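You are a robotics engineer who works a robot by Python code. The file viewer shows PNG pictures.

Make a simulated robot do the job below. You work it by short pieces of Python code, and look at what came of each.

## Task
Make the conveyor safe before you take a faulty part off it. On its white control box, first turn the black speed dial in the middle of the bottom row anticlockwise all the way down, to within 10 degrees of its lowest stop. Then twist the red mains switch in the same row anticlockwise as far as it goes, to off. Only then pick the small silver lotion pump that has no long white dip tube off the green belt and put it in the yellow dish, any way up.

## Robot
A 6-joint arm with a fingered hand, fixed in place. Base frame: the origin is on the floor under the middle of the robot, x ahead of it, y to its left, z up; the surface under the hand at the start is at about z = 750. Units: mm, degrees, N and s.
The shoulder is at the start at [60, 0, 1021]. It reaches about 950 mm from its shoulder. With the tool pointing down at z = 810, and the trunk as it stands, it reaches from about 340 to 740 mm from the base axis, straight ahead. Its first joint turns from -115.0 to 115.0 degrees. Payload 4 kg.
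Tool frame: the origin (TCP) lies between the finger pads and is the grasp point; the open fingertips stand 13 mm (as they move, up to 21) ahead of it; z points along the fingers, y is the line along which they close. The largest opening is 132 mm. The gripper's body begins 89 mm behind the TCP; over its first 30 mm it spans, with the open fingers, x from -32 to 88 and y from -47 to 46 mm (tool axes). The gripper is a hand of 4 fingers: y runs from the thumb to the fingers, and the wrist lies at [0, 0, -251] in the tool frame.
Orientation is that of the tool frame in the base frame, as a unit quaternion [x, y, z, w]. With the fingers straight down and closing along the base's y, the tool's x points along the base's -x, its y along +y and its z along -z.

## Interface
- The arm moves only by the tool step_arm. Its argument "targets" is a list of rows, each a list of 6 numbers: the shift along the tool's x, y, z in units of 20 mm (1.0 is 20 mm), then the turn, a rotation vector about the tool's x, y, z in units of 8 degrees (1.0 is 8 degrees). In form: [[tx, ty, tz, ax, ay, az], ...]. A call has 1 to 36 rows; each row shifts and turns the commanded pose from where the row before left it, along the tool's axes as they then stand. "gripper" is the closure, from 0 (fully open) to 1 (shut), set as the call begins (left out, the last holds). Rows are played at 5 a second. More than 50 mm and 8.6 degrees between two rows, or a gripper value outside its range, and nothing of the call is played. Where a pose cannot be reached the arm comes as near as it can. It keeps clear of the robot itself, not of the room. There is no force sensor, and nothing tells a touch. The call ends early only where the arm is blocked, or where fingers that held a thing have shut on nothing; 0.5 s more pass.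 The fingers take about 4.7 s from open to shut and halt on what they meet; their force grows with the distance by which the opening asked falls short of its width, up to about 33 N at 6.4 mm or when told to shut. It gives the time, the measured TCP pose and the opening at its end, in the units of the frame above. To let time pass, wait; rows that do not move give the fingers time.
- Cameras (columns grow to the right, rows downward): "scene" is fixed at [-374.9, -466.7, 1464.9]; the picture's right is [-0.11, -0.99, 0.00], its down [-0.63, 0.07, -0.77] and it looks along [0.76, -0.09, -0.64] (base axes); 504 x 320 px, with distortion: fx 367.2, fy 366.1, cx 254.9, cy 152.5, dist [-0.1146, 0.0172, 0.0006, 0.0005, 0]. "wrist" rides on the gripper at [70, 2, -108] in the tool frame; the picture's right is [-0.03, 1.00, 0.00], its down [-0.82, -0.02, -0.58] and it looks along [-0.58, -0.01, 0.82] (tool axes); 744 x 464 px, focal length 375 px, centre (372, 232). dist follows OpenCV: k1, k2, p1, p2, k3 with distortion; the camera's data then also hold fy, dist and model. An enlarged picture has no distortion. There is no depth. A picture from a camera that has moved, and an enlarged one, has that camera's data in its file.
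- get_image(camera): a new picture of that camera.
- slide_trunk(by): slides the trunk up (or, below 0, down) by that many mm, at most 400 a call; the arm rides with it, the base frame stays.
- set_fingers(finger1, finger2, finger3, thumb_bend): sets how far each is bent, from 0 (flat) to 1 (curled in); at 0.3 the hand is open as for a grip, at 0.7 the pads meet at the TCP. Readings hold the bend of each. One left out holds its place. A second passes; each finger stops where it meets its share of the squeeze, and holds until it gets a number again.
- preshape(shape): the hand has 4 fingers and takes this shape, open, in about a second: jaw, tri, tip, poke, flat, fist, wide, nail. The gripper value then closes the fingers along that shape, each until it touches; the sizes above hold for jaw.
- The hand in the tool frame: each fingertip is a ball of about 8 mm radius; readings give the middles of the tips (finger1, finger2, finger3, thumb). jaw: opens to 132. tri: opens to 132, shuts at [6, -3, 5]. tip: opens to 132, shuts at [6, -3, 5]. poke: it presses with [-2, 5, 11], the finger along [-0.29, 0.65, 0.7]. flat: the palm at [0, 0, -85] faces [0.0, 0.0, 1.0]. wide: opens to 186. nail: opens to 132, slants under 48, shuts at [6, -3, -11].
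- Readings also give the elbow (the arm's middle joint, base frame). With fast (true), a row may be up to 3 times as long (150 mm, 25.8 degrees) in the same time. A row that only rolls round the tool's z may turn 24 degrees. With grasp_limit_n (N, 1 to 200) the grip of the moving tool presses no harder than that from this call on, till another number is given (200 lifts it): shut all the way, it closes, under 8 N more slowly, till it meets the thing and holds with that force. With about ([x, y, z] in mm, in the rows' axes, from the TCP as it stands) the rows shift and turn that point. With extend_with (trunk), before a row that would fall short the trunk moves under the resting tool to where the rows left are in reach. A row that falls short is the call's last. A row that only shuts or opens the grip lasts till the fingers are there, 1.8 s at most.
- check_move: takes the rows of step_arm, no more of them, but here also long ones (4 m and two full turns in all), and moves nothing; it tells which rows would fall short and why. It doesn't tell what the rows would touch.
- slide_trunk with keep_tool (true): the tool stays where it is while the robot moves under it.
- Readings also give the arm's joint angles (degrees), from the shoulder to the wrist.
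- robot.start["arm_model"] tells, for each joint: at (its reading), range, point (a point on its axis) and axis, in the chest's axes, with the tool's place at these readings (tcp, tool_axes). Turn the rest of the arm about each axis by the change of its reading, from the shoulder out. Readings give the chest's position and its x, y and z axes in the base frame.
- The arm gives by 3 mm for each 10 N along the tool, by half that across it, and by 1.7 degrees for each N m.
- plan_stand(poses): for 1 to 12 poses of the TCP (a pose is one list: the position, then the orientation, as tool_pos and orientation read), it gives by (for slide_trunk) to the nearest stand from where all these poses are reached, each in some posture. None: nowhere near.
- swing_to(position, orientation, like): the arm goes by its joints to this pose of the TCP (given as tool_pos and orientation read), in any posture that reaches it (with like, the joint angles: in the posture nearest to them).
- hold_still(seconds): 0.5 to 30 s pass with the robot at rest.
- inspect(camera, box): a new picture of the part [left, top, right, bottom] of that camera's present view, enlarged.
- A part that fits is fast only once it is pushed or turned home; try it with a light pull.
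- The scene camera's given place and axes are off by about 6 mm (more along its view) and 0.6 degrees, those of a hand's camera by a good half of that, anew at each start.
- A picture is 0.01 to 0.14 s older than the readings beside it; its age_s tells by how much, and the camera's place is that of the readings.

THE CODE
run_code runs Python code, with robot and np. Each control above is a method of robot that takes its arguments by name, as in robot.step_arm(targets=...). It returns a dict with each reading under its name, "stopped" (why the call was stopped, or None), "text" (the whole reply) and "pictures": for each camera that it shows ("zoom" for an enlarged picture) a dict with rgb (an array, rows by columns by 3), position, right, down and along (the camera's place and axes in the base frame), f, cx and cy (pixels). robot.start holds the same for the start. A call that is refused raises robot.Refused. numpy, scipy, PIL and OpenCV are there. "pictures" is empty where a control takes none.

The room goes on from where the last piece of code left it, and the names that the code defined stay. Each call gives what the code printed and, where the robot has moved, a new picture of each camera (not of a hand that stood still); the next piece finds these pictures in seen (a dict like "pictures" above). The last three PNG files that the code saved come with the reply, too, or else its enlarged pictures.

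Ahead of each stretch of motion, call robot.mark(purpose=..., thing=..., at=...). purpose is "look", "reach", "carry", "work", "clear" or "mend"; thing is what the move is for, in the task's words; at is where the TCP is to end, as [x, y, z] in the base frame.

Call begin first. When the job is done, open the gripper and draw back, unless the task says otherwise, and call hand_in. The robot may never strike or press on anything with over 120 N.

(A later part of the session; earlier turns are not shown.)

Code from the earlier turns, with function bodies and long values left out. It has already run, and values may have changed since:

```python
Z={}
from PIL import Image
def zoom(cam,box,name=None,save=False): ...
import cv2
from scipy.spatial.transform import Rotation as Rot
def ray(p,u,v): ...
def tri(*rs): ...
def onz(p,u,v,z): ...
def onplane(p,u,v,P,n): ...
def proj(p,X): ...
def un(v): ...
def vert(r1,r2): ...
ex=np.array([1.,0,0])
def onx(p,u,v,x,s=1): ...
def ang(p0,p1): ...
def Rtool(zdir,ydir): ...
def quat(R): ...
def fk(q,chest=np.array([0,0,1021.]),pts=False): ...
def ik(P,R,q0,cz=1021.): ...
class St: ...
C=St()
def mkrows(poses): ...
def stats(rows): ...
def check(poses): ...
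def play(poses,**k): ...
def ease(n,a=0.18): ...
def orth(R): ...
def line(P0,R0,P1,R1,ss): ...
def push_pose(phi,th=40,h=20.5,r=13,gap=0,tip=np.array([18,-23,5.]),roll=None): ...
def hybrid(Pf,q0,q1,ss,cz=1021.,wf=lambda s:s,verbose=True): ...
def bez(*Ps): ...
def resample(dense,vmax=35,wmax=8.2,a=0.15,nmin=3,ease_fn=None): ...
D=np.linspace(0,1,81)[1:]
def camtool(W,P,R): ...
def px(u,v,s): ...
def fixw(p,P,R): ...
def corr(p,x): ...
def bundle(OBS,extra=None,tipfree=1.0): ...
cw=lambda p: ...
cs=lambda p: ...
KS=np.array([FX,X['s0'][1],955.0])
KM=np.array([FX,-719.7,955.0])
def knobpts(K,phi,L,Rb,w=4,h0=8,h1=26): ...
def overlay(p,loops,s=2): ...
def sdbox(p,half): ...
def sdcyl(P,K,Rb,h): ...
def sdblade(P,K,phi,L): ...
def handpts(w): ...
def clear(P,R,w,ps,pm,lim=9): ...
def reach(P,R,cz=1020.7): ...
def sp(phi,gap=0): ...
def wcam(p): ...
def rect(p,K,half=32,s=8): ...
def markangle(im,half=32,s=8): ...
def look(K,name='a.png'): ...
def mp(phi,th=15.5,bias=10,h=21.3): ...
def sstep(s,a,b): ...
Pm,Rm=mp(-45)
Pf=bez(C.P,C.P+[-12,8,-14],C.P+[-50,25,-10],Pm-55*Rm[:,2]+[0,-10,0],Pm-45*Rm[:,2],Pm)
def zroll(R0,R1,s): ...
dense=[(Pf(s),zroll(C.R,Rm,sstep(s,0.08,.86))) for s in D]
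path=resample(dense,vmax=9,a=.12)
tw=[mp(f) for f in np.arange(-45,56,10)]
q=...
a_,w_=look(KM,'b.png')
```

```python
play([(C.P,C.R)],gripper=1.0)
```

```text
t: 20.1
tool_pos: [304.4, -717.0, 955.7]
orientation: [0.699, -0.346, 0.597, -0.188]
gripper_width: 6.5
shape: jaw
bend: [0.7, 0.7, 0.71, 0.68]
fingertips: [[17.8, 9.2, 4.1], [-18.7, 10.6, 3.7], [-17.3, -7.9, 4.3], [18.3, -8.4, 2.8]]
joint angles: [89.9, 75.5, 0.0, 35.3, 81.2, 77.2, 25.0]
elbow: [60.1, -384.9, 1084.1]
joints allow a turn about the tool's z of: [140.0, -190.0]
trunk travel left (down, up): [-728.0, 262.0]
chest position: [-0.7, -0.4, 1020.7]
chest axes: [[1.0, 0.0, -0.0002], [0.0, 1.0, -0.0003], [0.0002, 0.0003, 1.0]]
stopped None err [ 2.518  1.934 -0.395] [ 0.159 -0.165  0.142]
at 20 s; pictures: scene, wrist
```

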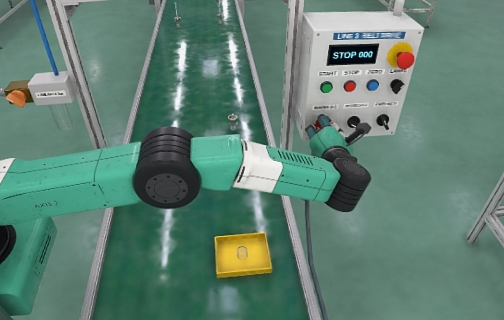

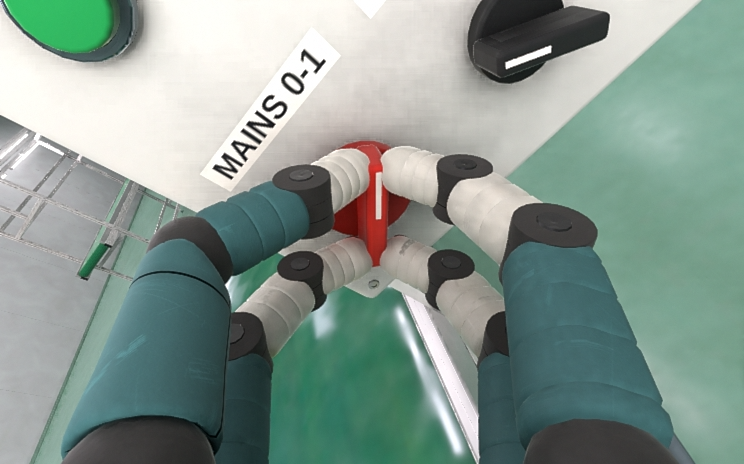

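```python
path=[mp(-45+60*s) for s in ease(10,.2)]
robot.mark(purpose='work',thing='red mains switch',at=mp(45)[0].tolist())
play(path)
_=look(KM)
```

```text
t: 22.4
tool_pos: [304.1, -718.8, 954.3]
orientation: [0.699, 0.002, 0.691, 0.186]
gripper_width: 6.5
shape: jaw
bend: [0.7, 0.7, 0.7, 0.68]
fingertips: [[17.8, 9.2, 4.1], [-17.3, 8.3, 4.5], [-17.3, -7.9, 4.3], [18.3, -8.4, 2.8]]
joint angles: [89.9, 74.5, 0.0, 50.3, 99.9, 78.5, -51.2]
elbow: [58.5, -384.7, 1090.7]
joints allow a turn about the tool's z of: [220.0, -120.0]
trunk travel left (down, up): [-728.0, 262.0]
chest position: [-0.4, -0.7, 1020.7]
chest axes: [[1.0, 0.0, -0.0004], [0.0, 1.0, 0.0], [0.0004, 0.0, 1.0]]
stopped None err [ 2.218 -0.431 -0.584] [-0.042  0.002  0.541]
anticlockwise angle: scene [] wrist [(14.5, [-2.7, -11.8])]
at 22 s; pictures: scene, wrist, a.png
```

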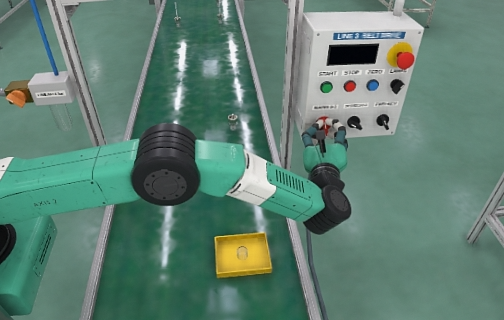

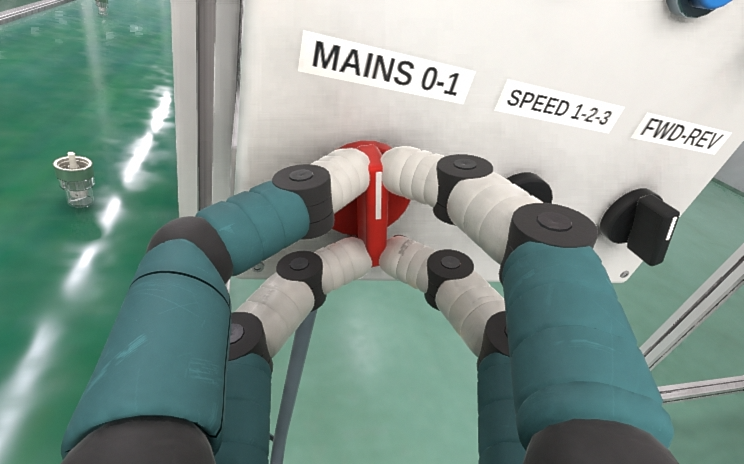

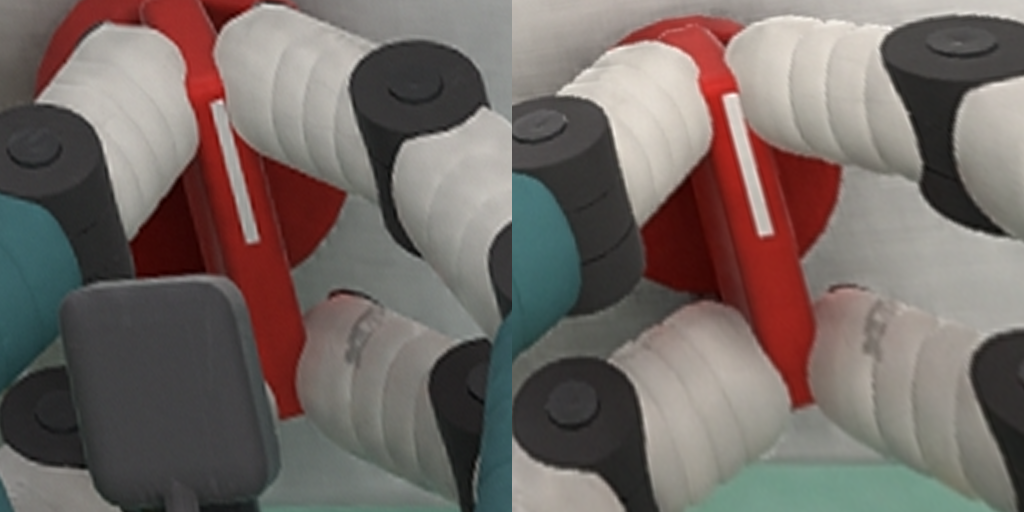

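```python
wp2=wcam(zoom('wrist',[15,140,135,215]));Z['wp2']=wp2
Image.fromarray(wp2['rgb']).save('b.png')
path=[mp(15+37*s) for s in ease(7,.25)]
robot.mark(purpose='work',thing='red mains switch',at=path[-1][0].tolist())
play(path)
_=look(KM)
```

```text
t: 24.4
tool_pos: [303.5, -719.5, 953.3]
orientation: [0.608, 0.214, 0.655, 0.393]
gripper_width: 5.8
shape: jaw
bend: [0.68, 0.71, 0.69, 0.69]
fingertips: [[17.6, 10.9, 4.5], [-18.1, 8.0, 3.8], [-18.2, -10.5, 4.3], [19.0, -5.8, 2.4]]
joint angles: [89.9, 82.9, 0.0, 37.8, 104.4, 85.0, -82.6]
elbow: [59.1, -391.4, 1035.5]
joints allow a turn about the tool's z of: [250.0, -90.0]
trunk travel left (down, up): [-728.0, 262.0]
chest position: [-0.5, -0.9, 1020.7]
chest axes: [[1.0, 0.0, -0.0004], [0.0, 1.0, 0.0002], [0.0004, -0.0002, 1.0]]
stopped None err [ 1.618 -0.793 -0.806] [1.052 0.415 0.239]
anticlockwise angle: scene [] wrist [(45.1, [-7.3, -7.7])]
at 24 s; pictures: scene, wrist, b.png, a.png
```

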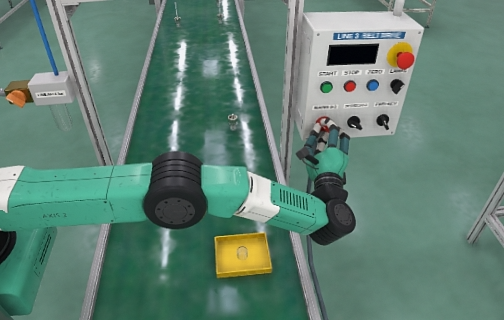

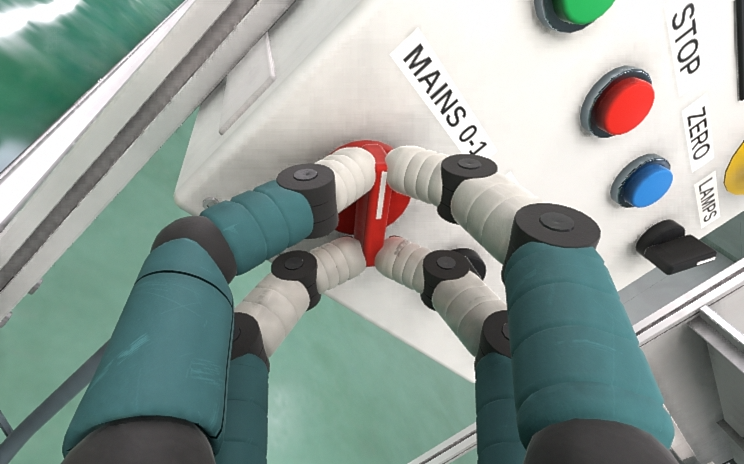

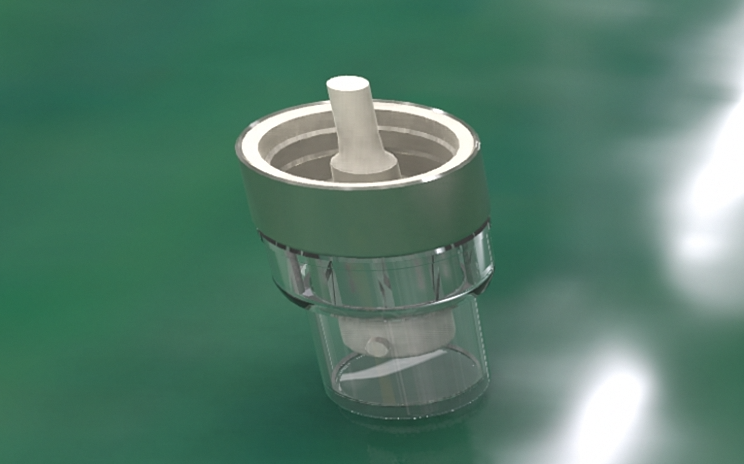

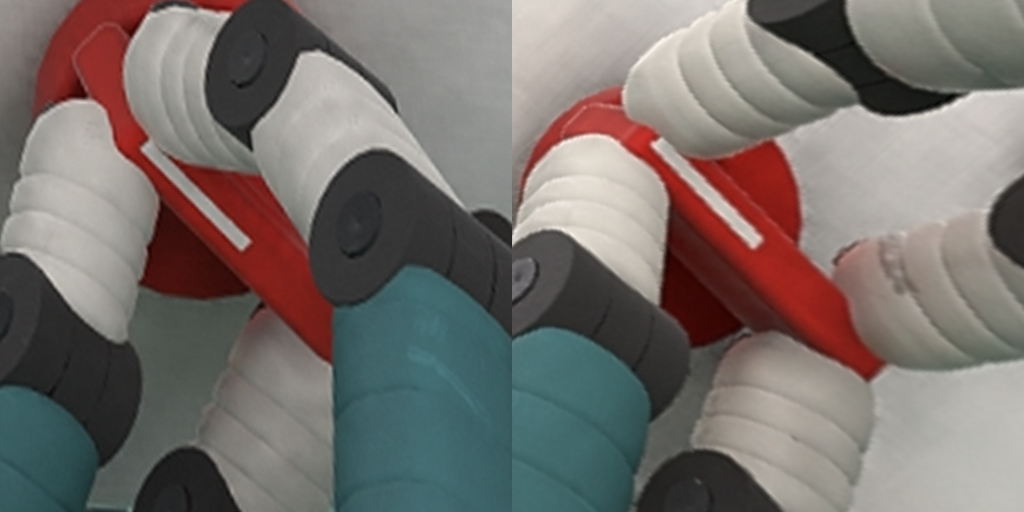

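```python
sp_=cs(zoom('scene',[220,110,246,134]));Z['pump2']=sp_
wp0=cw(fixw(Z['wp'],np.array([364.2,-263.2,1114.3]),np.diag([-1.,1,-1])))
zp=cs(Z['pump'])
print('stem top',tri(ray(zp,236,102),ray(wp2,348,83)))
top,_=tri(ray(zp,236.5,122),ray(wp2,358,144),ray(wp0,312,355));print('ring',top,_,tri(ray(wp2,358,144),ray(wp0,312,355)))
print('base',tri(ray(zp,240,205),ray(wp2,407,383),ray(wp0,395,215)),tri(ray(wp2,407,383),ray(wp0,395,215)))
dist=(top-wp2['position'])@wp2['along'];o,d1=ray(wp2,235,148);o,d2=ray(wp2,481,146)
print('dia',np.linalg.norm(onz(zp,202,122,top[2])-onz(zp,271,122,top[2])),np.linalg.norm(onz(wp2,235,150,top[2])-onz(wp2,481,142,top[2])))
Image.fromarray(sp_['rgb']).resize((1008,638),Image.LANCZOS).save('a.png')
Image.fromarray(Z['dish']['rgb']).resize((1512,957),Image.LANCZOS).save('b.png')
```

```text
stem top (array([ 608.934, -515.748,  810.01 ]), [0.8, 0.8])
ring [ 610.793 -514.75   797.502] [0.8, 1.2, 1.1] (array([ 610.839, -514.309,  797.802]), [1.1, 1.1])
base (array([ 610.157, -515.03 ,  751.646]), [0.9, 1.1, 0.4]) (array([ 610.182, -514.807,  752.21 ]), [0.7, 0.7])
dia 31.560959426414133 32.2256175279399
at 24 s; pictures: a.png, b.png
```

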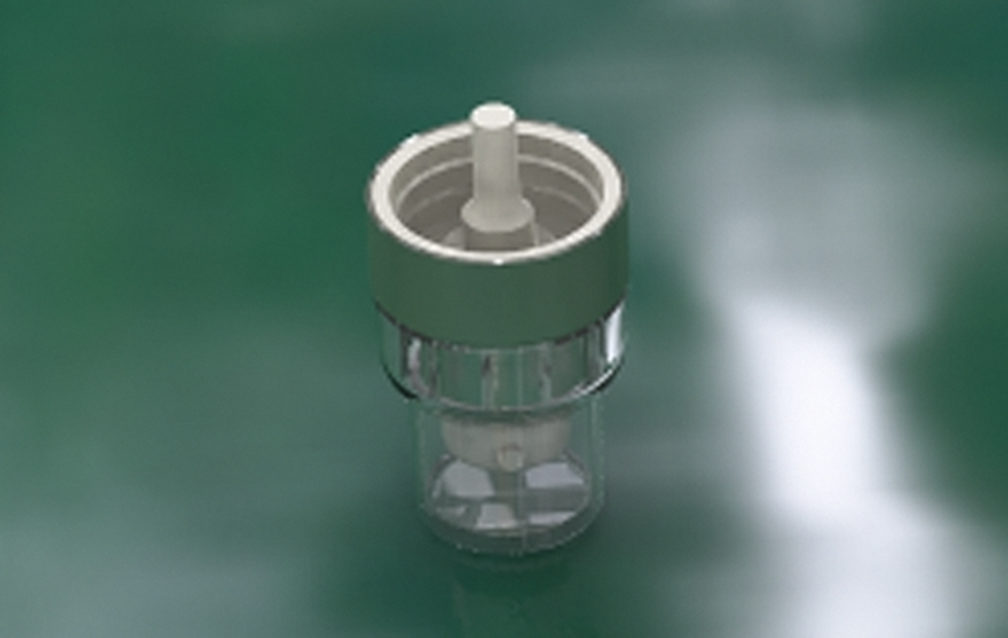

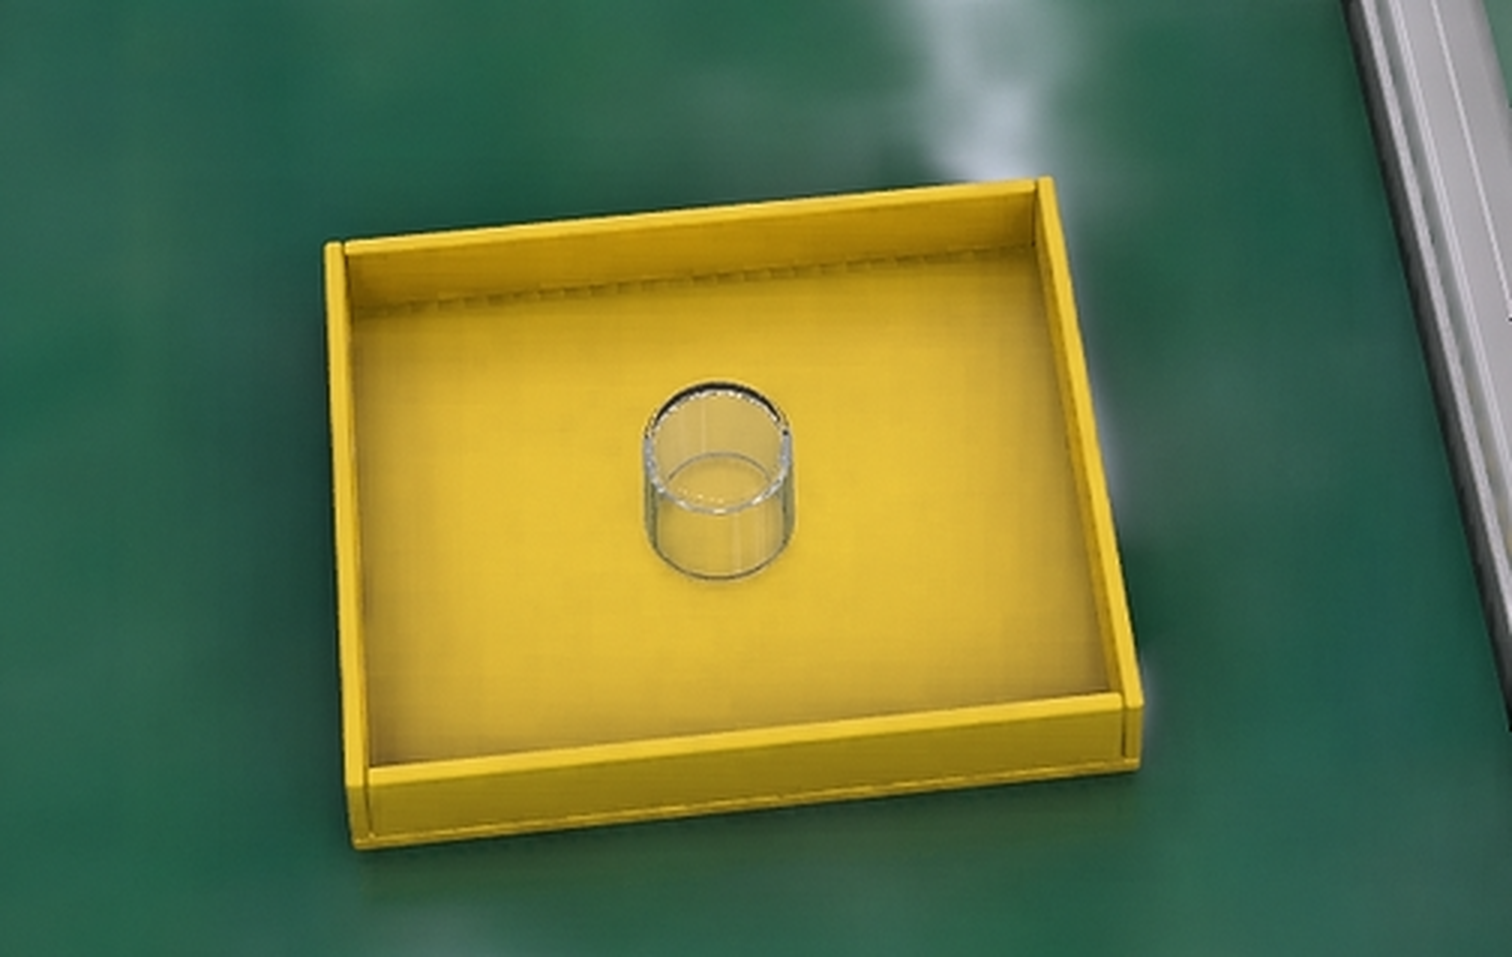

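```python
zd=cs(Z['dish']);ez=np.array([0,0,1.])
b1=onz(zd,*px(353,848,3),750);b2=onz(zd,*px(1140,769,3),750);print(b1,b2)
t1=tri((b1,ez),ray(zd,*px(346,787,3)))[0];t2=tri((b2,ez),ray(zd,*px(1143,706,3)))[0];print('rim',t1,t2,'floor',tri((b2,ez),ray(zd,*px(1140,759,3)))[0])
print(onz(zd,*px(325,243,3),t1[2]),onz(zd,*px(1052,177,3),t1[2]))
CAP=onz(zd,*px(720,517,3),753);print('cap',CAP,tri((CAP,ez),ray(zd,*px(718,448,3)))[0],onz(zd,*px(644,517,3),753))
PU=np.array([610.5,-514.8,787.5])
def gp(Pc,az,th=20):
    a=np.radians(az);t=np.radians(th);u=np.array([np.cos(a),np.sin(a),0]);z=np.sin(t)*u-np.cos(t)*ez;x=np.cos(t)*u+np.sin(t)*ez
    return Pc-4.5*z,np.column_stack([x,np.cross(z,x),z])
Pg,Rg=gp(PU,-43);Pq=Pg-60*Rg[:,2]
qg,e=ik(Pq,Rg,[43,65,0,50,0,60,0]);print(Pg,reach(Pg,Rg),qg,e)
Pb=C.P-32*C.R[:,2];Rb=C.R.copy();qb,e=ik(Pb,Rb,C.q)
def envclear(P,R,q,w):
    _,_,pts=fk(q,pts=True);hp=handpts(w)
    Q=np.vstack([P+v[0]@R.T for v in hp.values()]+[np.linspace(P-138*R[:,2],pts[5],5),np.linspace(pts[5],pts[4],8),pts[3][None]])
    rad=np.r_[np.concatenate([v[1] for v in hp.values()]),[45,45,50,60,65],[65]*8,95]
    ob={'box':([383,-795.5,1044.5],[55,123,144]),'postR':([445,-650,900],[25,25,900]),'postL':([450,-120,900],[30,30,900]),'bar':([445,-385,1250],[25,300,30]),'belt':([500,-385,700],[1500,240,60])}
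    return {k:int((sdbox(Q-c,np.array(h))-rad).min()) for k,(c,h) in ob.items()}
dense2=hybrid(bez(Pb,Pb+[-35,60,-5],[270,-520,920],[500,-455,900],Pq),qb,qg,D,verbose=False,wf=lambda s:sstep(s,-.1,1.05)/1.0*0+(sstep(s,-.1,1.1)-sstep(0,-.1,1.1))/(sstep(1,-.1,1.1)-sstep(0,-.1,1.1)));dense2[-1]=(Pq,Rg)
q=qb
for i,(p,r) in enumerate(dense2):
    if i%4==3:
        q,e=ik(p,r,q);print(np.round(p),reach(p,r),np.round(q),envclear(p,r,q,56),clear(p,r,56,60,45,12))
```

```text
[  64.808 -441.322  750.   ] [  64.478 -560.803  750.   ]
rim [  64.809 -441.339  766.431] [  64.484 -560.77   766.898] floor [  64.486 -560.763  752.703]
[ 164.399 -441.281  766.431] [ 164.15  -560.736  766.431]
cap [ 114.375 -501.118  753.   ] [ 114.373 -501.149  771.223] [ 115.744 -489.176  753.   ]
[ 609.374 -513.75   791.729] 666.5 [43.093 60.767  0.    54.531  0.047 44.692 89.881] 2.1300671006728907e-13
[ 265. -699.  947.] 654.0 [ 93.  77.   0.  52. 101.  87. -81.] {'box': 41, 'postR': 132, 'postL': 355, 'bar': 276, 'belt': 93} 
[ 262. -685.  945.] 638.5 [ 94.  73.   0.  59.  98.  86. -75.] {'box': 47, 'postR': 136, 'postL': 355, 'bar': 280, 'belt': 107} 
[ 261. -668.  943.] 625.5 [ 94.  69.   0.  64.  94.  84. -69.] {'box': 56, 'postR': 138, 'postL': 353, 'bar': 283, 'belt': 124} 
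[ 263. -651.  941.] 615.1 [ 94.  66.   0.  68.  89.  82. -60.] {'box': 53, 'postR': 137, 'postL': 349, 'bar': 287, 'belt': 140} 
[ 268. -634.  938.] 607.0 [ 93.  63.   0.  71.  83.  80. -51.] {'box': 46, 'postR': 135, 'postL': 341, 'bar': 283, 'belt': 145} 
[ 276. -616.  934.] 601.1 [ 92.  60.   0.  73.  78.  77. -42.] {'box': 40, 'postR': 127, 'postL': 331, 'bar': 266, 'belt': 147} 
[ 288. -598.  931.] 597.1 [ 90.  57.   0.  74.  72.  75. -31.] {'box': 39, 'postR': 114, 'postL': 316, 'bar': 246, 'belt': 140} 
[ 302. -580.  927.] 594.8 [ 88.  55.   0.  75.  65.  72. -20.] {'box': 40, 'postR': 99, 'postL': 298, 'bar': 226, 'belt': 133} 
[ 319. -563.  923.] 593.8 [84. 53.  0. 75. 58. 69. -9.] {'box': 46, 'postR': 84, 'postL': 277, 'bar': 207, 'belt': 127} 
[ 339. -548.  918.] 593.9 [80. 51.  0. 75. 52. 66.  2.] {'box': 52, 'postR': 73, 'postL': 253, 'bar': 186, 'belt': 122} 
[ 362. -533.  913.] 595.0 [76. 49.  0. 75. 45. 64. 14.] {'box': 64, 'postR': 57, 'postL': 227, 'bar': 171, 'belt': 118} 
[ 386. -520.  908.] 597.1 [71. 49.  0. 74. 38. 61. 25.] {'box': 72, 'postR': 38, 'postL': 200, 'bar': 128, 'belt': 115} 
[ 413. -509.  903.] 600.1 [66. 48.  0. 73. 32. 58. 36.] {'box': 70, 'postR': 41, 'postL': 173, 'bar': 85, 'belt': 112} 
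[ 440. -500.  897.] 604.0 [61. 49.  0. 72. 26. 56. 46.] {'box': 87, 'postR': 52, 'postL': 147, 'bar': 48, 'belt': 109} 
[ 468. -493.  890.] 609.0 [57. 49.  0. 70. 20. 53. 56.] {'box': 107, 'postR': 63, 'postL': 122, 'bar': 19, 'belt': 105} 
[ 496. -489.  883.] 615.1 [53. 51.  0. 68. 15. 51. 65.] {'box': 121, 'postR': 70, 'postL': 100, 'bar': 0, 'belt': 101} 
[ 524. -487.  875.] 622.3 [49. 53.  0. 66. 10. 49. 73.] {'box': 133, 'postR': 78, 'postL': 80, 'bar': -11, 'belt': 95} 
[ 550. -488.  867.] 630.5 [46. 55.  0. 62.  6. 47. 80.] {'box': 146, 'postR': 89, 'postL': 63, 'bar': -16, 'belt': 87} 
[ 574. -492.  858.] 639.5 [44. 58.  0. 59.  3. 46. 86.] {'box': 157, 'postR': 100, 'postL': 50, 'bar': -16, 'belt': 79} 
[ 594. -500.  848.] 649.0 [43. 61.  0. 55.  0. 45. 90.] {'box': 166, 'postR': 109, 'postL': 41, 'bar': -11, 'belt': 69}
at 24 s; pictures: none, as the robot has not moved
```

```python
zb=cs(zoom('scene',[200,0,330,60]));za=cs(zoom('scene',[130,120,370,270]))
for x in (420,430,440): print('bar lower front edge',onx(zb,150,14,x),onx(zb,350,9,x))
print('post',vert(ray(cs(Z['post']),312/2,100/2),ray(cw(fixw(Z['wpost'],np.array([364.2,-263.2,1114.3]),np.diag([-1.,1,-1]))),5,385)))
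_,_,pts=fk(C.q,pts=True)
im=cv2.resize(za['rgb'],None,fx=3,fy=3,interpolation=cv2.INTER_CUBIC)
for P_,r_ in [(pts[3],55),(pts[4],45),((pts[4]+pts[5])/2,45),(pts[5],45)]:
    uv=proj(za,P_)*3;cv2.circle(im,tuple(int(k) for k in uv),int(3*r_*za['f']/((P_-za['position'])@za['along'])),(255,0,255),2)
Image.fromarray(im).save('a.png');Image.fromarray(zb['rgb']).resize((1008,638)).save('b.png')
for P_ in (Pg,Pq):
    q,e=ik(P_,Rg,qg);print(np.round(fk(q,pts=True)[2][3:6]))
```

```text
bar lower front edge [ 420.    -530.293 1239.564] [ 420.    -640.649 1238.821]
bar lower front edge [ 430.    -531.023 1236.782] [ 430.    -642.769 1236.029]
bar lower front edge [ 440.    -531.753 1234.001] [ 440.    -644.89  1233.238]
post (array([ 434.552, -659.895,  836.742]), array([ 434.552, -659.895,  847.915]))
[[ 336. -259. 1121.]
 [ 412. -329. 1114.]
 [ 547. -455. 1028.]]
[[ 322. -245. 1179.]
 [ 397. -315. 1171.]
 [ 532. -441. 1084.]]
at 24 s; pictures: a.png, b.png
```

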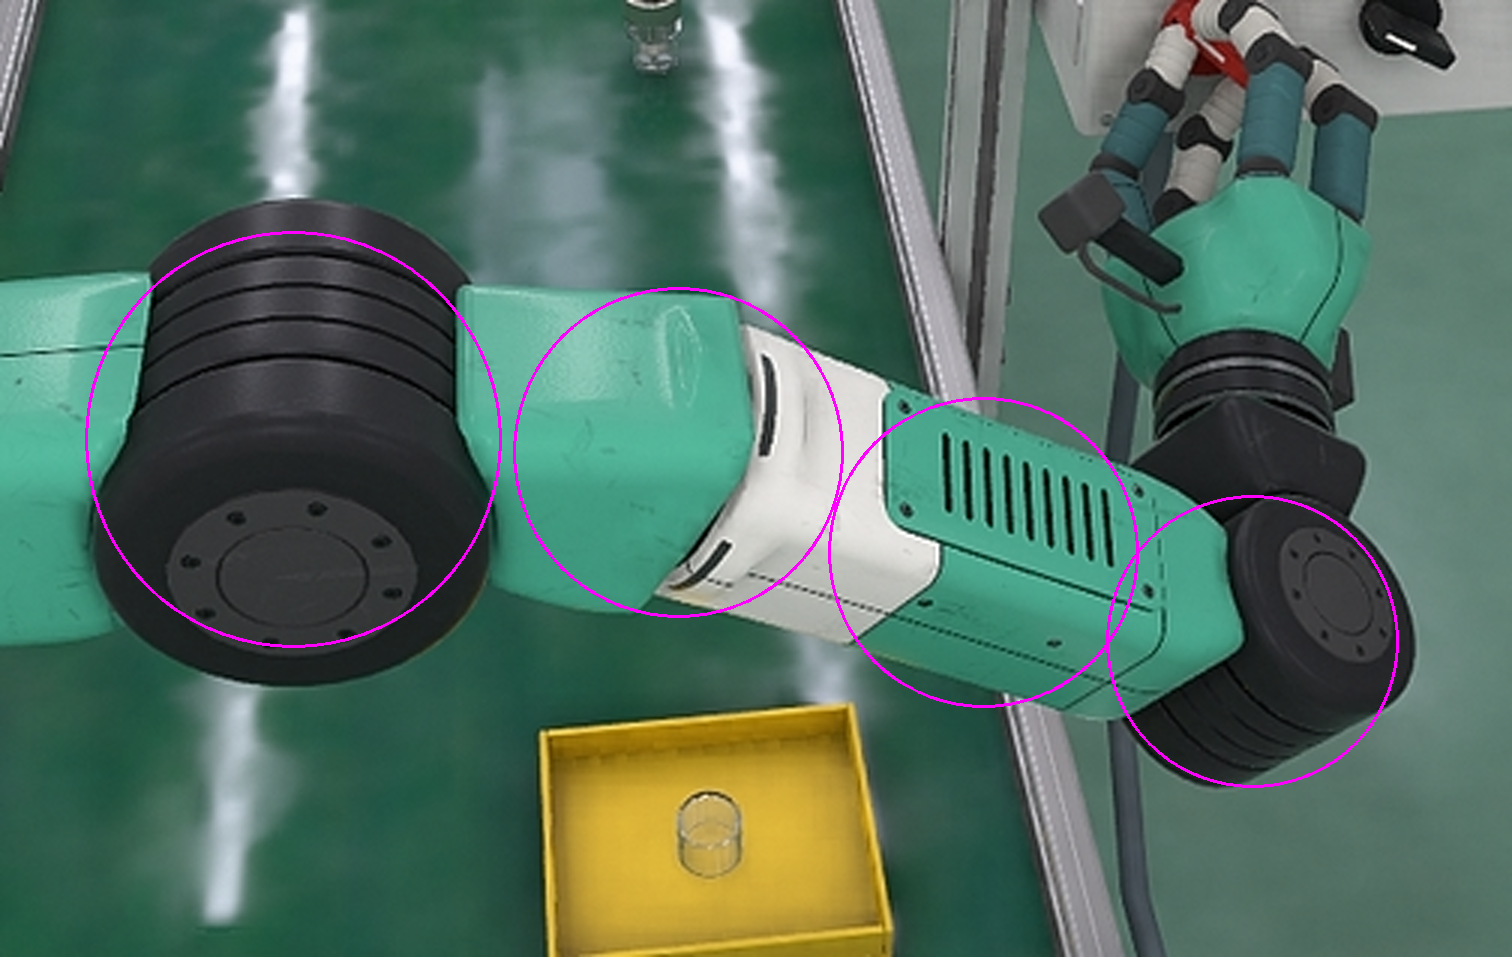

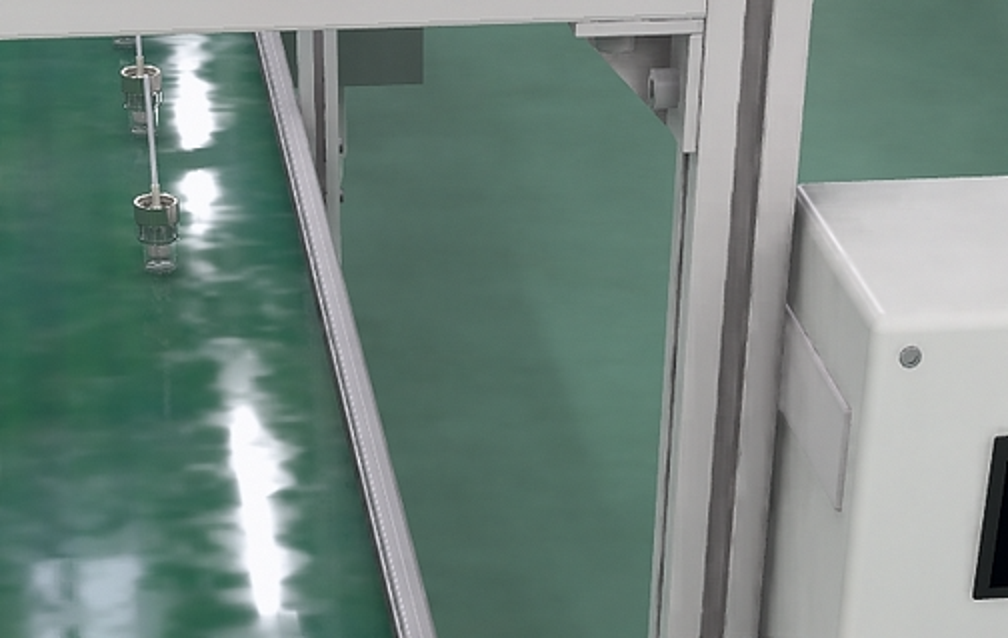

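```python
def envclear(P,R,q,w):
    _,_,pts=fk(q,pts=True);hp=handpts(w)
    Q=np.vstack([P+v[0]@R.T for v in hp.values()]+[np.linspace(P-138*R[:,2],pts[5],5),np.linspace(pts[5],pts[4],8),pts[3][None]])
    rad=np.r_[np.concatenate([v[1] for v in hp.values()]),[45,45,50,55,60],[46]*8,72]
    ob={'box':([383,-795.5,1044.5],[55,123,144]),'postR':([450,-660,900],[25,25,900]),'postL':([450,-120,900],[30,30,900]),'bar':([452,-385,1264],[24,300,30]),'belt':([500,-385,700],[1500,240,50]),'pump':([610.5,-514.8,780],[16,16,30])}
    return {k:int((sdbox(Q-c,np.array(h))-rad).min()) for k,(c,h) in ob.items()}
ug=np.array([np.cos(np.radians(-43)),np.sin(np.radians(-43)),0])
Pq=Pg-42*Rg[:,2]-8*ug;qg,e=ik(Pq,Rg,qg)
wf=lambda s:(sstep(s,-.1,1.3)-sstep(0,-.1,1.3))/(sstep(1,-.1,1.3)-sstep(0,-.1,1.3))
dense2=hybrid(bez(Pb,Pb+[-35,60,-5],[270,-510,890],[520,-440,865],Pq),qb,qg,D,verbose=False,wf=wf);dense2[-1]=(Pq,Rg)
q=qb
for i,(p,r) in enumerate(dense2):
    if i%4==3:
        q,e=ik(p,r,q);print(np.round(p),reach(p,r),np.round(q),envclear(p,r,q,56),clear(p,r,56,60,45,12))
path=[(C.P,C.R)]*4+line(C.P,C.R,Pb,Rb,ease(4,.4))
for p,r in path[3:]: print(clear(p,r,26,60,45))
robot.mark(purpose='clear',thing='red mains switch',at=Pb.tolist())
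play(path,gripper=1-26/132)
_=look(KM)
```

```text
[ 265. -699.  947.] 653.5 [ 93.  77.   0.  52. 101.  87. -82.] {'box': 41, 'postR': 137, 'postL': 378, 'bar': 292, 'belt': 106, 'pump': 355} 
[ 262. -684.  944.] 636.8 [ 94.  73.   0.  60.  99.  86. -77.] {'box': 47, 'postR': 141, 'postL': 378, 'bar': 297, 'belt': 117, 'pump': 354} 
[ 261. -667.  940.] 622.4 [ 94.  69.   0.  65.  95.  85. -71.] {'box': 55, 'postR': 143, 'postL': 377, 'bar': 302, 'belt': 130, 'pump': 348} 
[ 263. -649.  935.] 610.4 [ 94.  66.   0.  70.  91.  83. -64.] {'box': 54, 'postR': 143, 'postL': 373, 'bar': 307, 'belt': 141, 'pump': 341} 
[ 269. -631.  930.] 600.9 [ 94.  64.   0.  73.  87.  81. -57.] {'box': 47, 'postR': 142, 'postL': 366, 'bar': 308, 'belt': 144, 'pump': 332} 
[ 278. -612.  924.] 593.9 [ 92.  61.   0.  75.  82.  79. -48.] {'box': 41, 'postR': 132, 'postL': 357, 'bar': 295, 'belt': 145, 'pump': 322} 
[ 290. -593.  917.] 589.3 [ 91.  59.   0.  77.  76.  76. -39.] {'box': 42, 'postR': 118, 'postL': 345, 'bar': 279, 'belt': 137, 'pump': 310} 
[ 305. -574.  911.] 586.9 [ 88.  57.   0.  77.  70.  74. -29.] {'box': 43, 'postR': 103, 'postL': 329, 'bar': 261, 'belt': 127, 'pump': 293} 
[ 323. -557.  904.] 586.4 [ 85.  55.   0.  78.  64.  71. -19.] {'box': 51, 'postR': 90, 'postL': 309, 'bar': 245, 'belt': 118, 'pump': 272} 
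[ 344. -540.  897.] 587.7 [81. 54.  0. 77. 58. 68. -9.] {'box': 57, 'postR': 80, 'postL': 286, 'bar': 227, 'belt': 110, 'pump': 248} 
[ 368. -525.  890.] 590.4 [77. 53.  0. 76. 52. 65.  2.] {'box': 70, 'postR': 72, 'postL': 261, 'bar': 212, 'belt': 103, 'pump': 221} 
[ 393. -511.  883.] 594.2 [72. 52.  0. 75. 46. 63. 13.] {'box': 76, 'postR': 57, 'postL': 234, 'bar': 182, 'belt': 98, 'pump': 192} 
[ 420. -500.  877.] 599.0 [67. 52.  0. 74. 39. 60. 24.] {'box': 68, 'postR': 57, 'postL': 206, 'bar': 140, 'belt': 93, 'pump': 162} 
[ 448. -491.  870.] 604.5 [62. 52.  0. 72. 33. 57. 34.] {'box': 81, 'postR': 68, 'postL': 178, 'bar': 105, 'belt': 90, 'pump': 133} 
[ 476. -484.  864.] 610.7 [58. 53.  0. 70. 27. 54. 45.] {'box': 100, 'postR': 69, 'postL': 151, 'bar': 75, 'belt': 86, 'pump': 105} 
[ 504. -481.  857.] 617.3 [53. 54.  0. 67. 21. 52. 55.] {'box': 120, 'postR': 83, 'postL': 127, 'bar': 52, 'belt': 82, 'pump': 80} 
[ 530. -480.  851.] 624.3 [50. 55.  0. 65. 15. 49. 65.] {'box': 140, 'postR': 92, 'postL': 106, 'bar': 37, 'belt': 78, 'pump': 58} 
[ 555. -483.  844.] 631.5 [47. 57.  0. 62. 10. 47. 74.] {'box': 153, 'postR': 101, 'postL': 88, 'bar': 29, 'belt': 74, 'pump': 42} 
[ 576. -489.  838.] 638.7 [45. 59.  0. 59.  5. 44. 82.] {'box': 162, 'postR': 109, 'postL': 74, 'bar': 27, 'belt': 68, 'pump': 30} 
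[ 593. -498.  831.] 645.7 [43. 62.  0. 56.  0. 42. 90.] {'box': 167, 'postR': 113, 'postL': 64, 'bar': 31, 'belt': 62, 'pump': 18} 
f1-mblade:6.4 f3-box:8.6 f3-mblade:6.4 f3-mbase:3.3 th-box:6.9 th-mbase:1.8
f1-mblade:5.9 f3-mblade:7.5 f3-mbase:6.7 th-mbase:5.2



t: 27.1
tool_pos: [272.7, -712.6, 947.6]
orientation: [0.602, 0.218, 0.655, 0.402]
gripper_width: 26.1
shape: jaw
bend: [0.62, 0.62, 0.62, 0.63]
fingertips: [[18.2, 20.9, 5.0], [-18.2, 20.7, 5.0], [-18.4, -20.7, 4.8], [18.8, -20.5, 5.3]]
joint angles: [92.6, 82.3, 0.0, 41.0, 103.6, 88.1, -85.6]
elbow: [41.4, -393.4, 1037.1]
joints allow a turn about the tool's z of: [250.0, -80.0]
trunk travel left (down, up): [-728.0, 262.0]
chest position: [-0.8, -0.7, 1020.7]
chest axes: [[1.0, 0.0, 0.0001], [0.0, 1.0, 0.0], [-0.0001, 0.0, 1.0]]
stopped None err [ 1.654 -0.248 -0.784] [-0.146 -0.076 -0.011]
anticlockwise angle: scene [(44.9, [-8.9, -8.9])] wrist [(44.8, [-8.6, -7.9])]
at 27 s; pictures: scene, wrist, a.png
```

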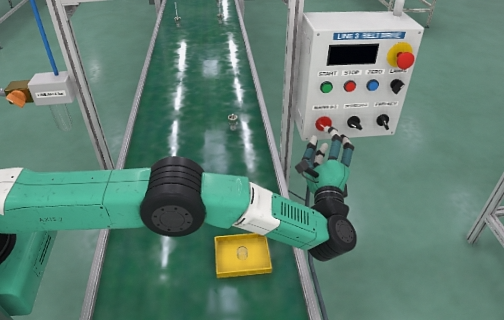

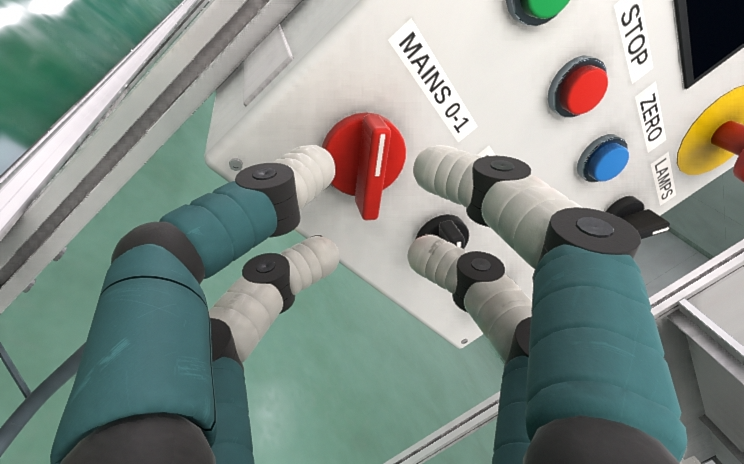

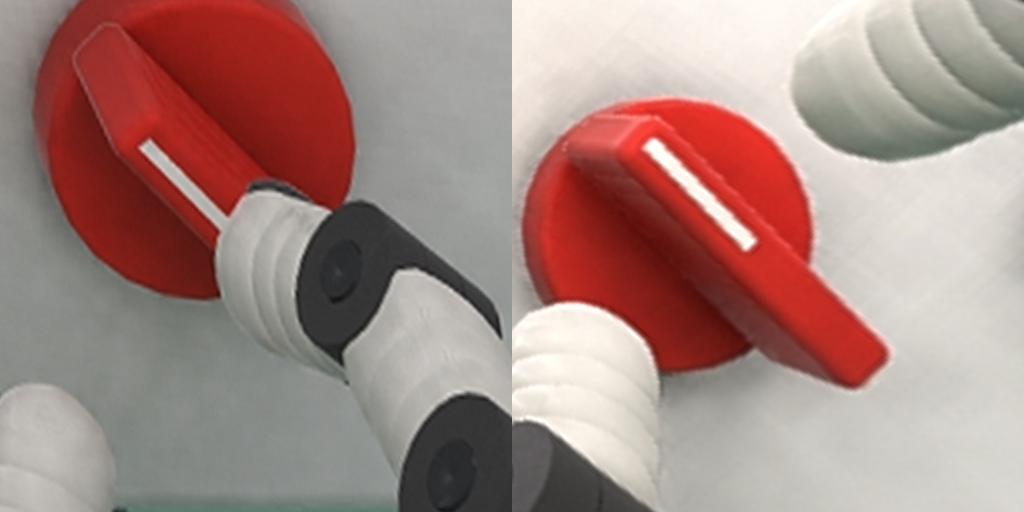

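```python
dense2=hybrid(bez(Pb,Pb+[-35,60,-5],[270,-510,885],[520,-445,850],Pq),qb,qg,D,verbose=False,wf=wf);dense2[-1]=(Pq,Rg)
path=resample(dense2,vmax=30,a=.12);q=C.q;mn={}
for p,r in path:
    q,e=ik(p,r,q)
    for k,v in envclear(p,r,q,48).items(): mn[k]=min(mn.get(k,999),v)
print(mn);r=check(path)
if 'every row is in reach' in r['text'] and len(path)<=36 and min(mn.values())>12:
    robot.mark(purpose='reach',thing='small silver lotion pump without dip tube',at=Pg.tolist())
    play(path,gripper=1-48/132)
    w4=wcam(zoom('wrist',[230,90,530,280]));s4=cs(zoom('scene',[200,90,260,135]))
    cyl=lambda c,r_,z:[np.array([c[0]+r_*np.cos(t),c[1]+r_*np.sin(t),z]) for t in np.linspace(0,2*np.pi,40)]
    lo=[cyl(PU,16,797.5),cyl(PU,16,783.5),cyl(PU,12,750)]
    Image.fromarray(overlay(w4,lo,2)).save('a.png');Image.fromarray(overlay(s4,lo,2)).save('b.png')
```

```text
{'box': 35, 'postR': 53, 'postL': 64, 'bar': 28, 'belt': 62, 'pump': 16}
(23, np.float64(29.8), np.float64(8.2))
every row is in reach
fingertips at the last pose, as now bent (base frame): [[593.0, -527.0, 832.0], [568.0, -504.0, 820.0], [597.0, -474.0, 820.0], [622.0, -498.0, 832.0]]
t: 32.2
tool_pos: [593.7, -499.7, 831.6]
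orientation: [0.916, -0.361, 0.162, 0.063]
gripper_width: 47.6
shape: jaw
bend: [0.56, 0.55, 0.55, 0.56]
fingertips: [[18.0, 32.2, 5.2], [-18.2, 32.3, 5.3], [-18.1, -32.2, 6.0], [18.8, -32.1, 5.7]]
joint angles: [43.1, 61.7, 0.0, 55.7, 0.2, 42.6, 89.7]
elbow: [321.6, -243.0, 1173.8]
joints allow a turn about the tool's z of: [80.0, -260.0]
trunk travel left (down, up): [-728.0, 262.0]
chest position: [-0.8, -0.7, 1020.7]
chest axes: [[1.0, 0.0, 0.0], [0.0, 1.0, 0.0001], [0.0, -0.0001, 1.0]]
stopped None err [ 0.682 -1.202  0.404] [ 0.049 -0.078 -0.004]
at 32 s; pictures: scene, wrist, a.png, b.png
```

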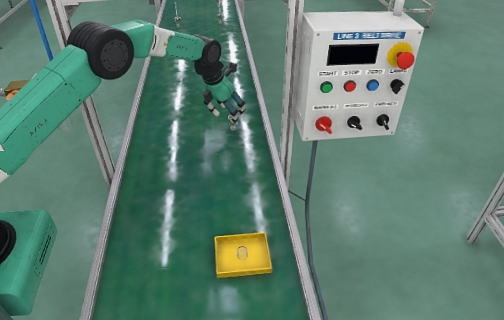

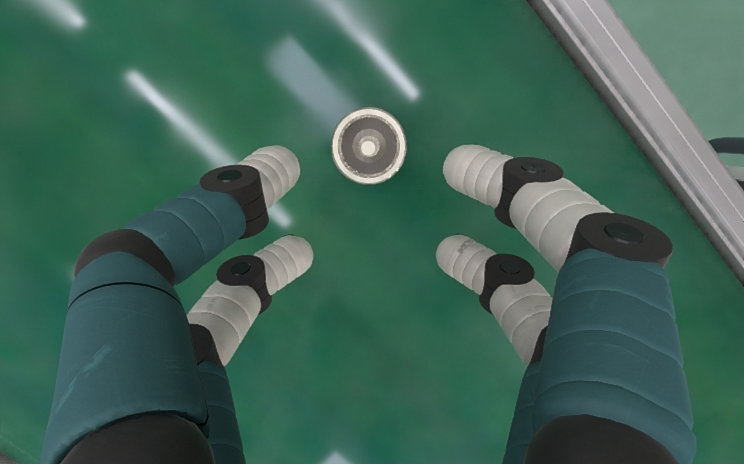

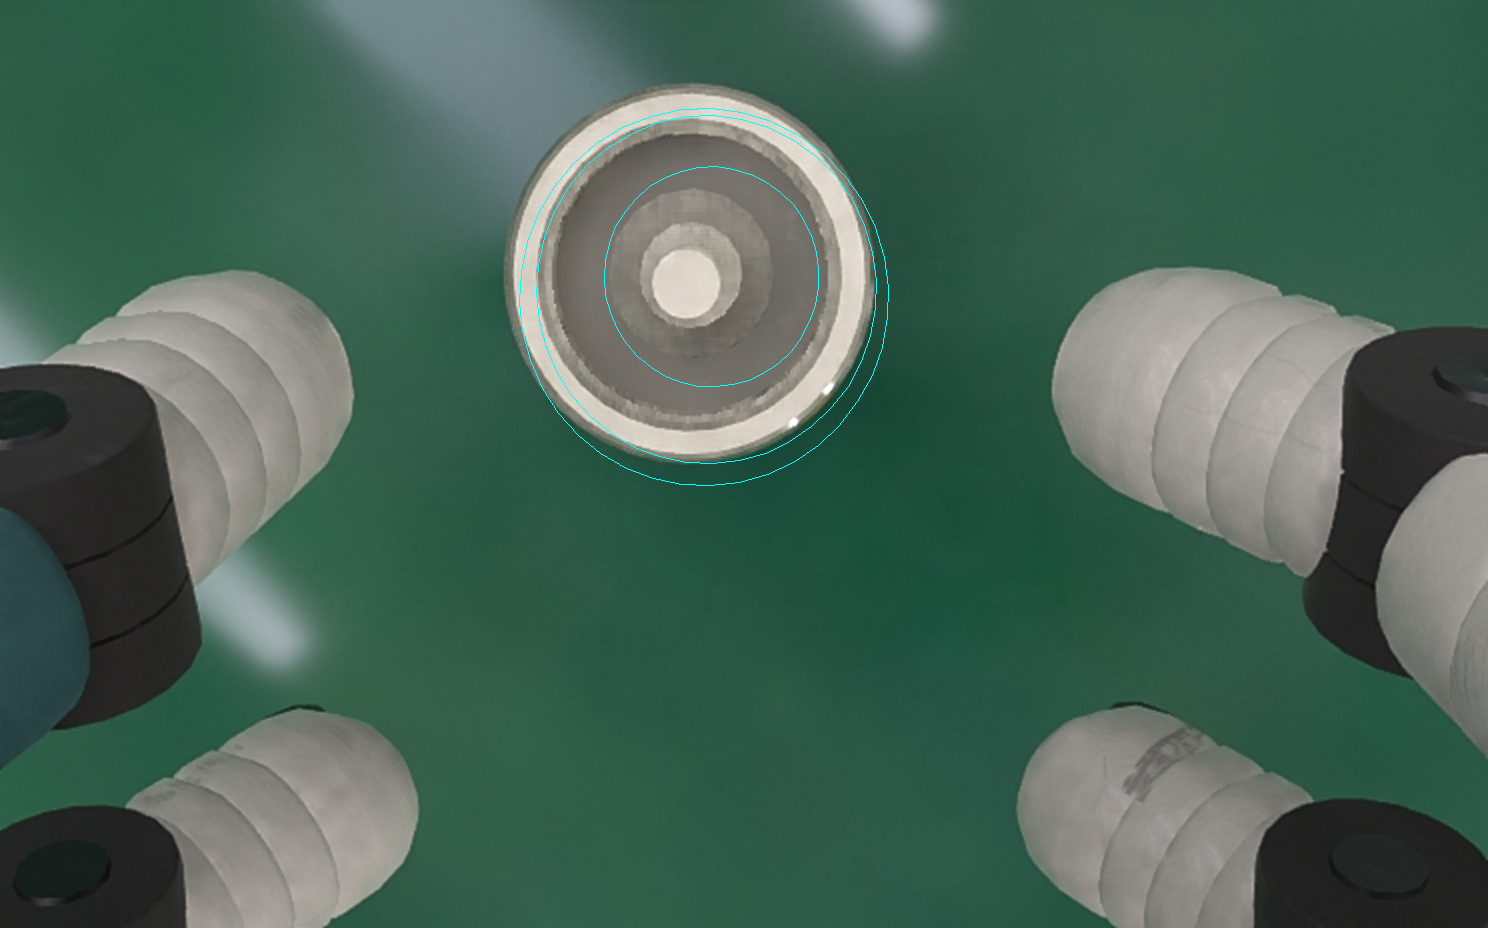

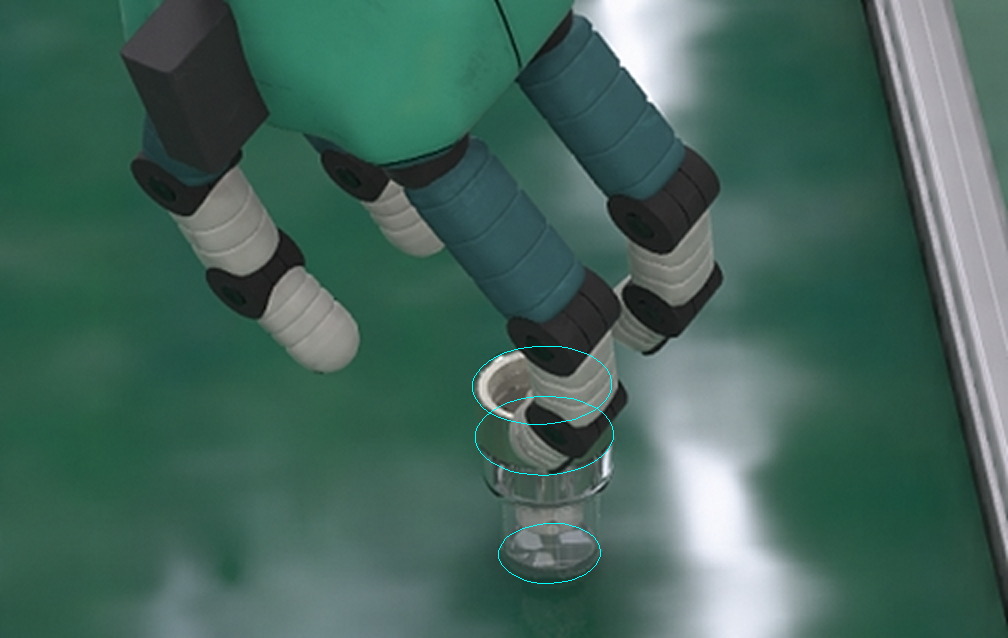

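```python
top,res=tri(ray(w4,*px(690,273,2)),ray(wp2,358,144),ray(zp,236.5,122),ray(wp0,312,355));print(top,res)
c=onz(w4,*px(690,273,2),top[2]);print(c)
PU=np.array([c[0]-.3,c[1]+.4,top[2]-10.5]);Pg,Rg=gp(PU,-43)
robot.mark(purpose='reach',thing='small silver lotion pump without dip tube',at=Pg.tolist())
play(line(C.P,C.R,Pg,Rg,ease(5,.4)))
play([(C.P,C.R)],gripper=1.0,grasp_limit_n=12)
Lg=C.last
w5=wcam(zoom('wrist',[230,110,530,300]));s5=cs(zoom('scene',[208,100,258,135]))
```

```text
[ 612.261 -515.03   796.535] [1.0, 1.6, 0.7, 1.4]
[ 613.022 -515.619  796.535]
t: 33.4
tool_pos: [612.2, -514.9, 790.1]
orientation: [0.917, -0.36, 0.161, 0.063]
gripper_width: 47.6
shape: jaw
bend: [0.56, 0.55, 0.55, 0.56]
fingertips: [[18.0, 32.2, 5.2], [-18.2, 32.3, 5.3], [-18.1, -32.2, 6.0], [18.8, -32.1, 5.7]]
joint angles: [43.1, 70.5, 0.0, 43.9, 0.2, 45.8, 89.8]
elbow: [337.5, -256.8, 1114.8]
joints allow a turn about the tool's z of: [80.0, -260.0]
trunk travel left (down, up): [-728.0, 262.0]
chest position: [-0.8, -0.7, 1020.7]
chest axes: [[1.0, 0.0, -0.0001], [0.0, 1.0, 0.0001], [0.0001, -0.0001, 1.0]]
stopped None err [ 0.603 -0.731 -0.164] [0.079 0.053 0.135]
t: 35.7
tool_pos: [612.0, -514.8, 790.1]
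orientation: [0.917, -0.36, 0.161, 0.063]
gripper_width: 6.1
shape: jaw
bend: [0.69, 0.67, 0.7, 0.72]
fingertips: [[17.1, 9.7, 4.3], [-17.9, 12.8, 4.7], [-17.7, -9.2, 4.1], [18.9, -3.4, 3.5]]
joint angles: [43.1, 70.4, 0.0, 44.1, 0.2, 45.6, 89.8]
elbow: [338.0, -261.0, 1114.4]
joints allow a turn about the tool's z of: [80.0, -260.0]
trunk travel left (down, up): [-728.0, 262.0]
chest position: [-0.8, -0.7, 1020.7]
chest axes: [[1.0, 0.0, 0.0], [0.0, 1.0, 0.0], [0.0, 0.0, 1.0]]
stopped None err [ 0.403 -0.631 -0.164] [0.079 0.053 0.135]
at 36 s; pictures: scene, wrist, 099_zoom.png, 100_zoom.png
```

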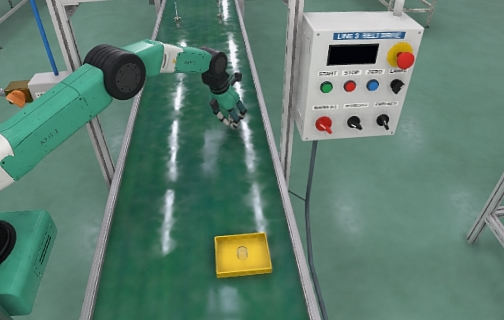

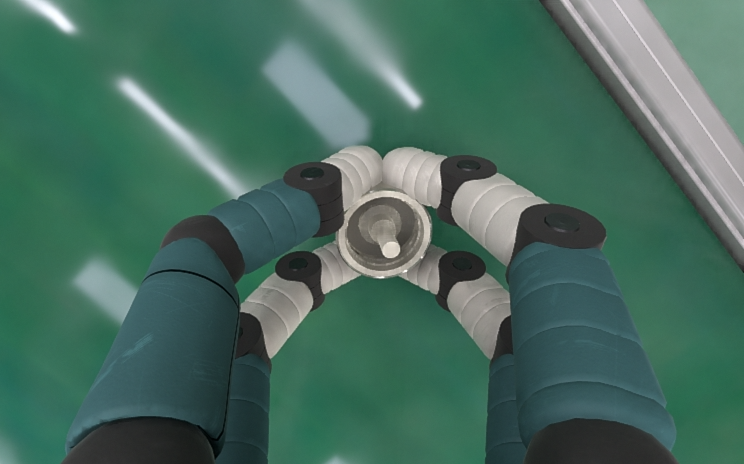

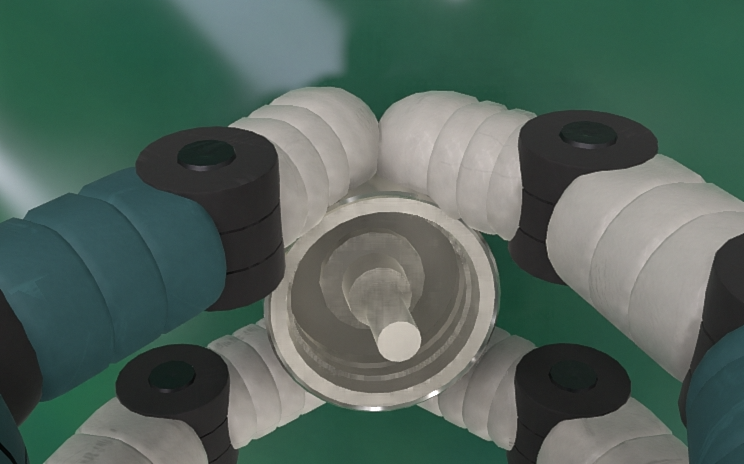

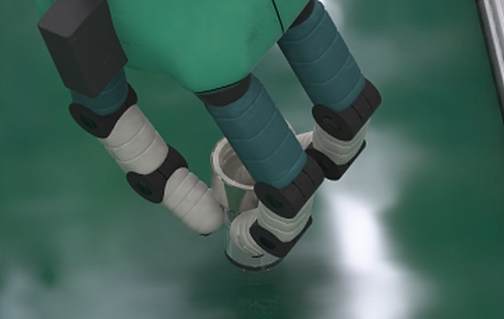

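```python
w6=wcam(zoom('wrist',[300,180,470,290]));s6=cs(zoom('scene',[220,112,246,130]))
Image.fromarray(w6['rgb']).resize((1488,928),Image.LANCZOS).save('a.png');Image.fromarray(s6['rgb']).resize((1512,957),Image.LANCZOS).save('b.png')
print(w6['f'],s6['f'],w4['f'])
print('dia',np.linalg.norm(onz(w4,*px(505,273,2),796.5)-onz(w4,*px(875,273,2),796.5)),'stem',tri(ray(w4,*px(686,284,2)),ray(wp2,348,83),ray(zp,236,102)))
```

```text
1582.3 5052.3 916.1
dia 32.1447472057352 stem (array([ 612.4  , -515.225,  808.06 ]), [0.4, 1.0, 1.1])
at 36 s; pictures: a.png, b.png
```

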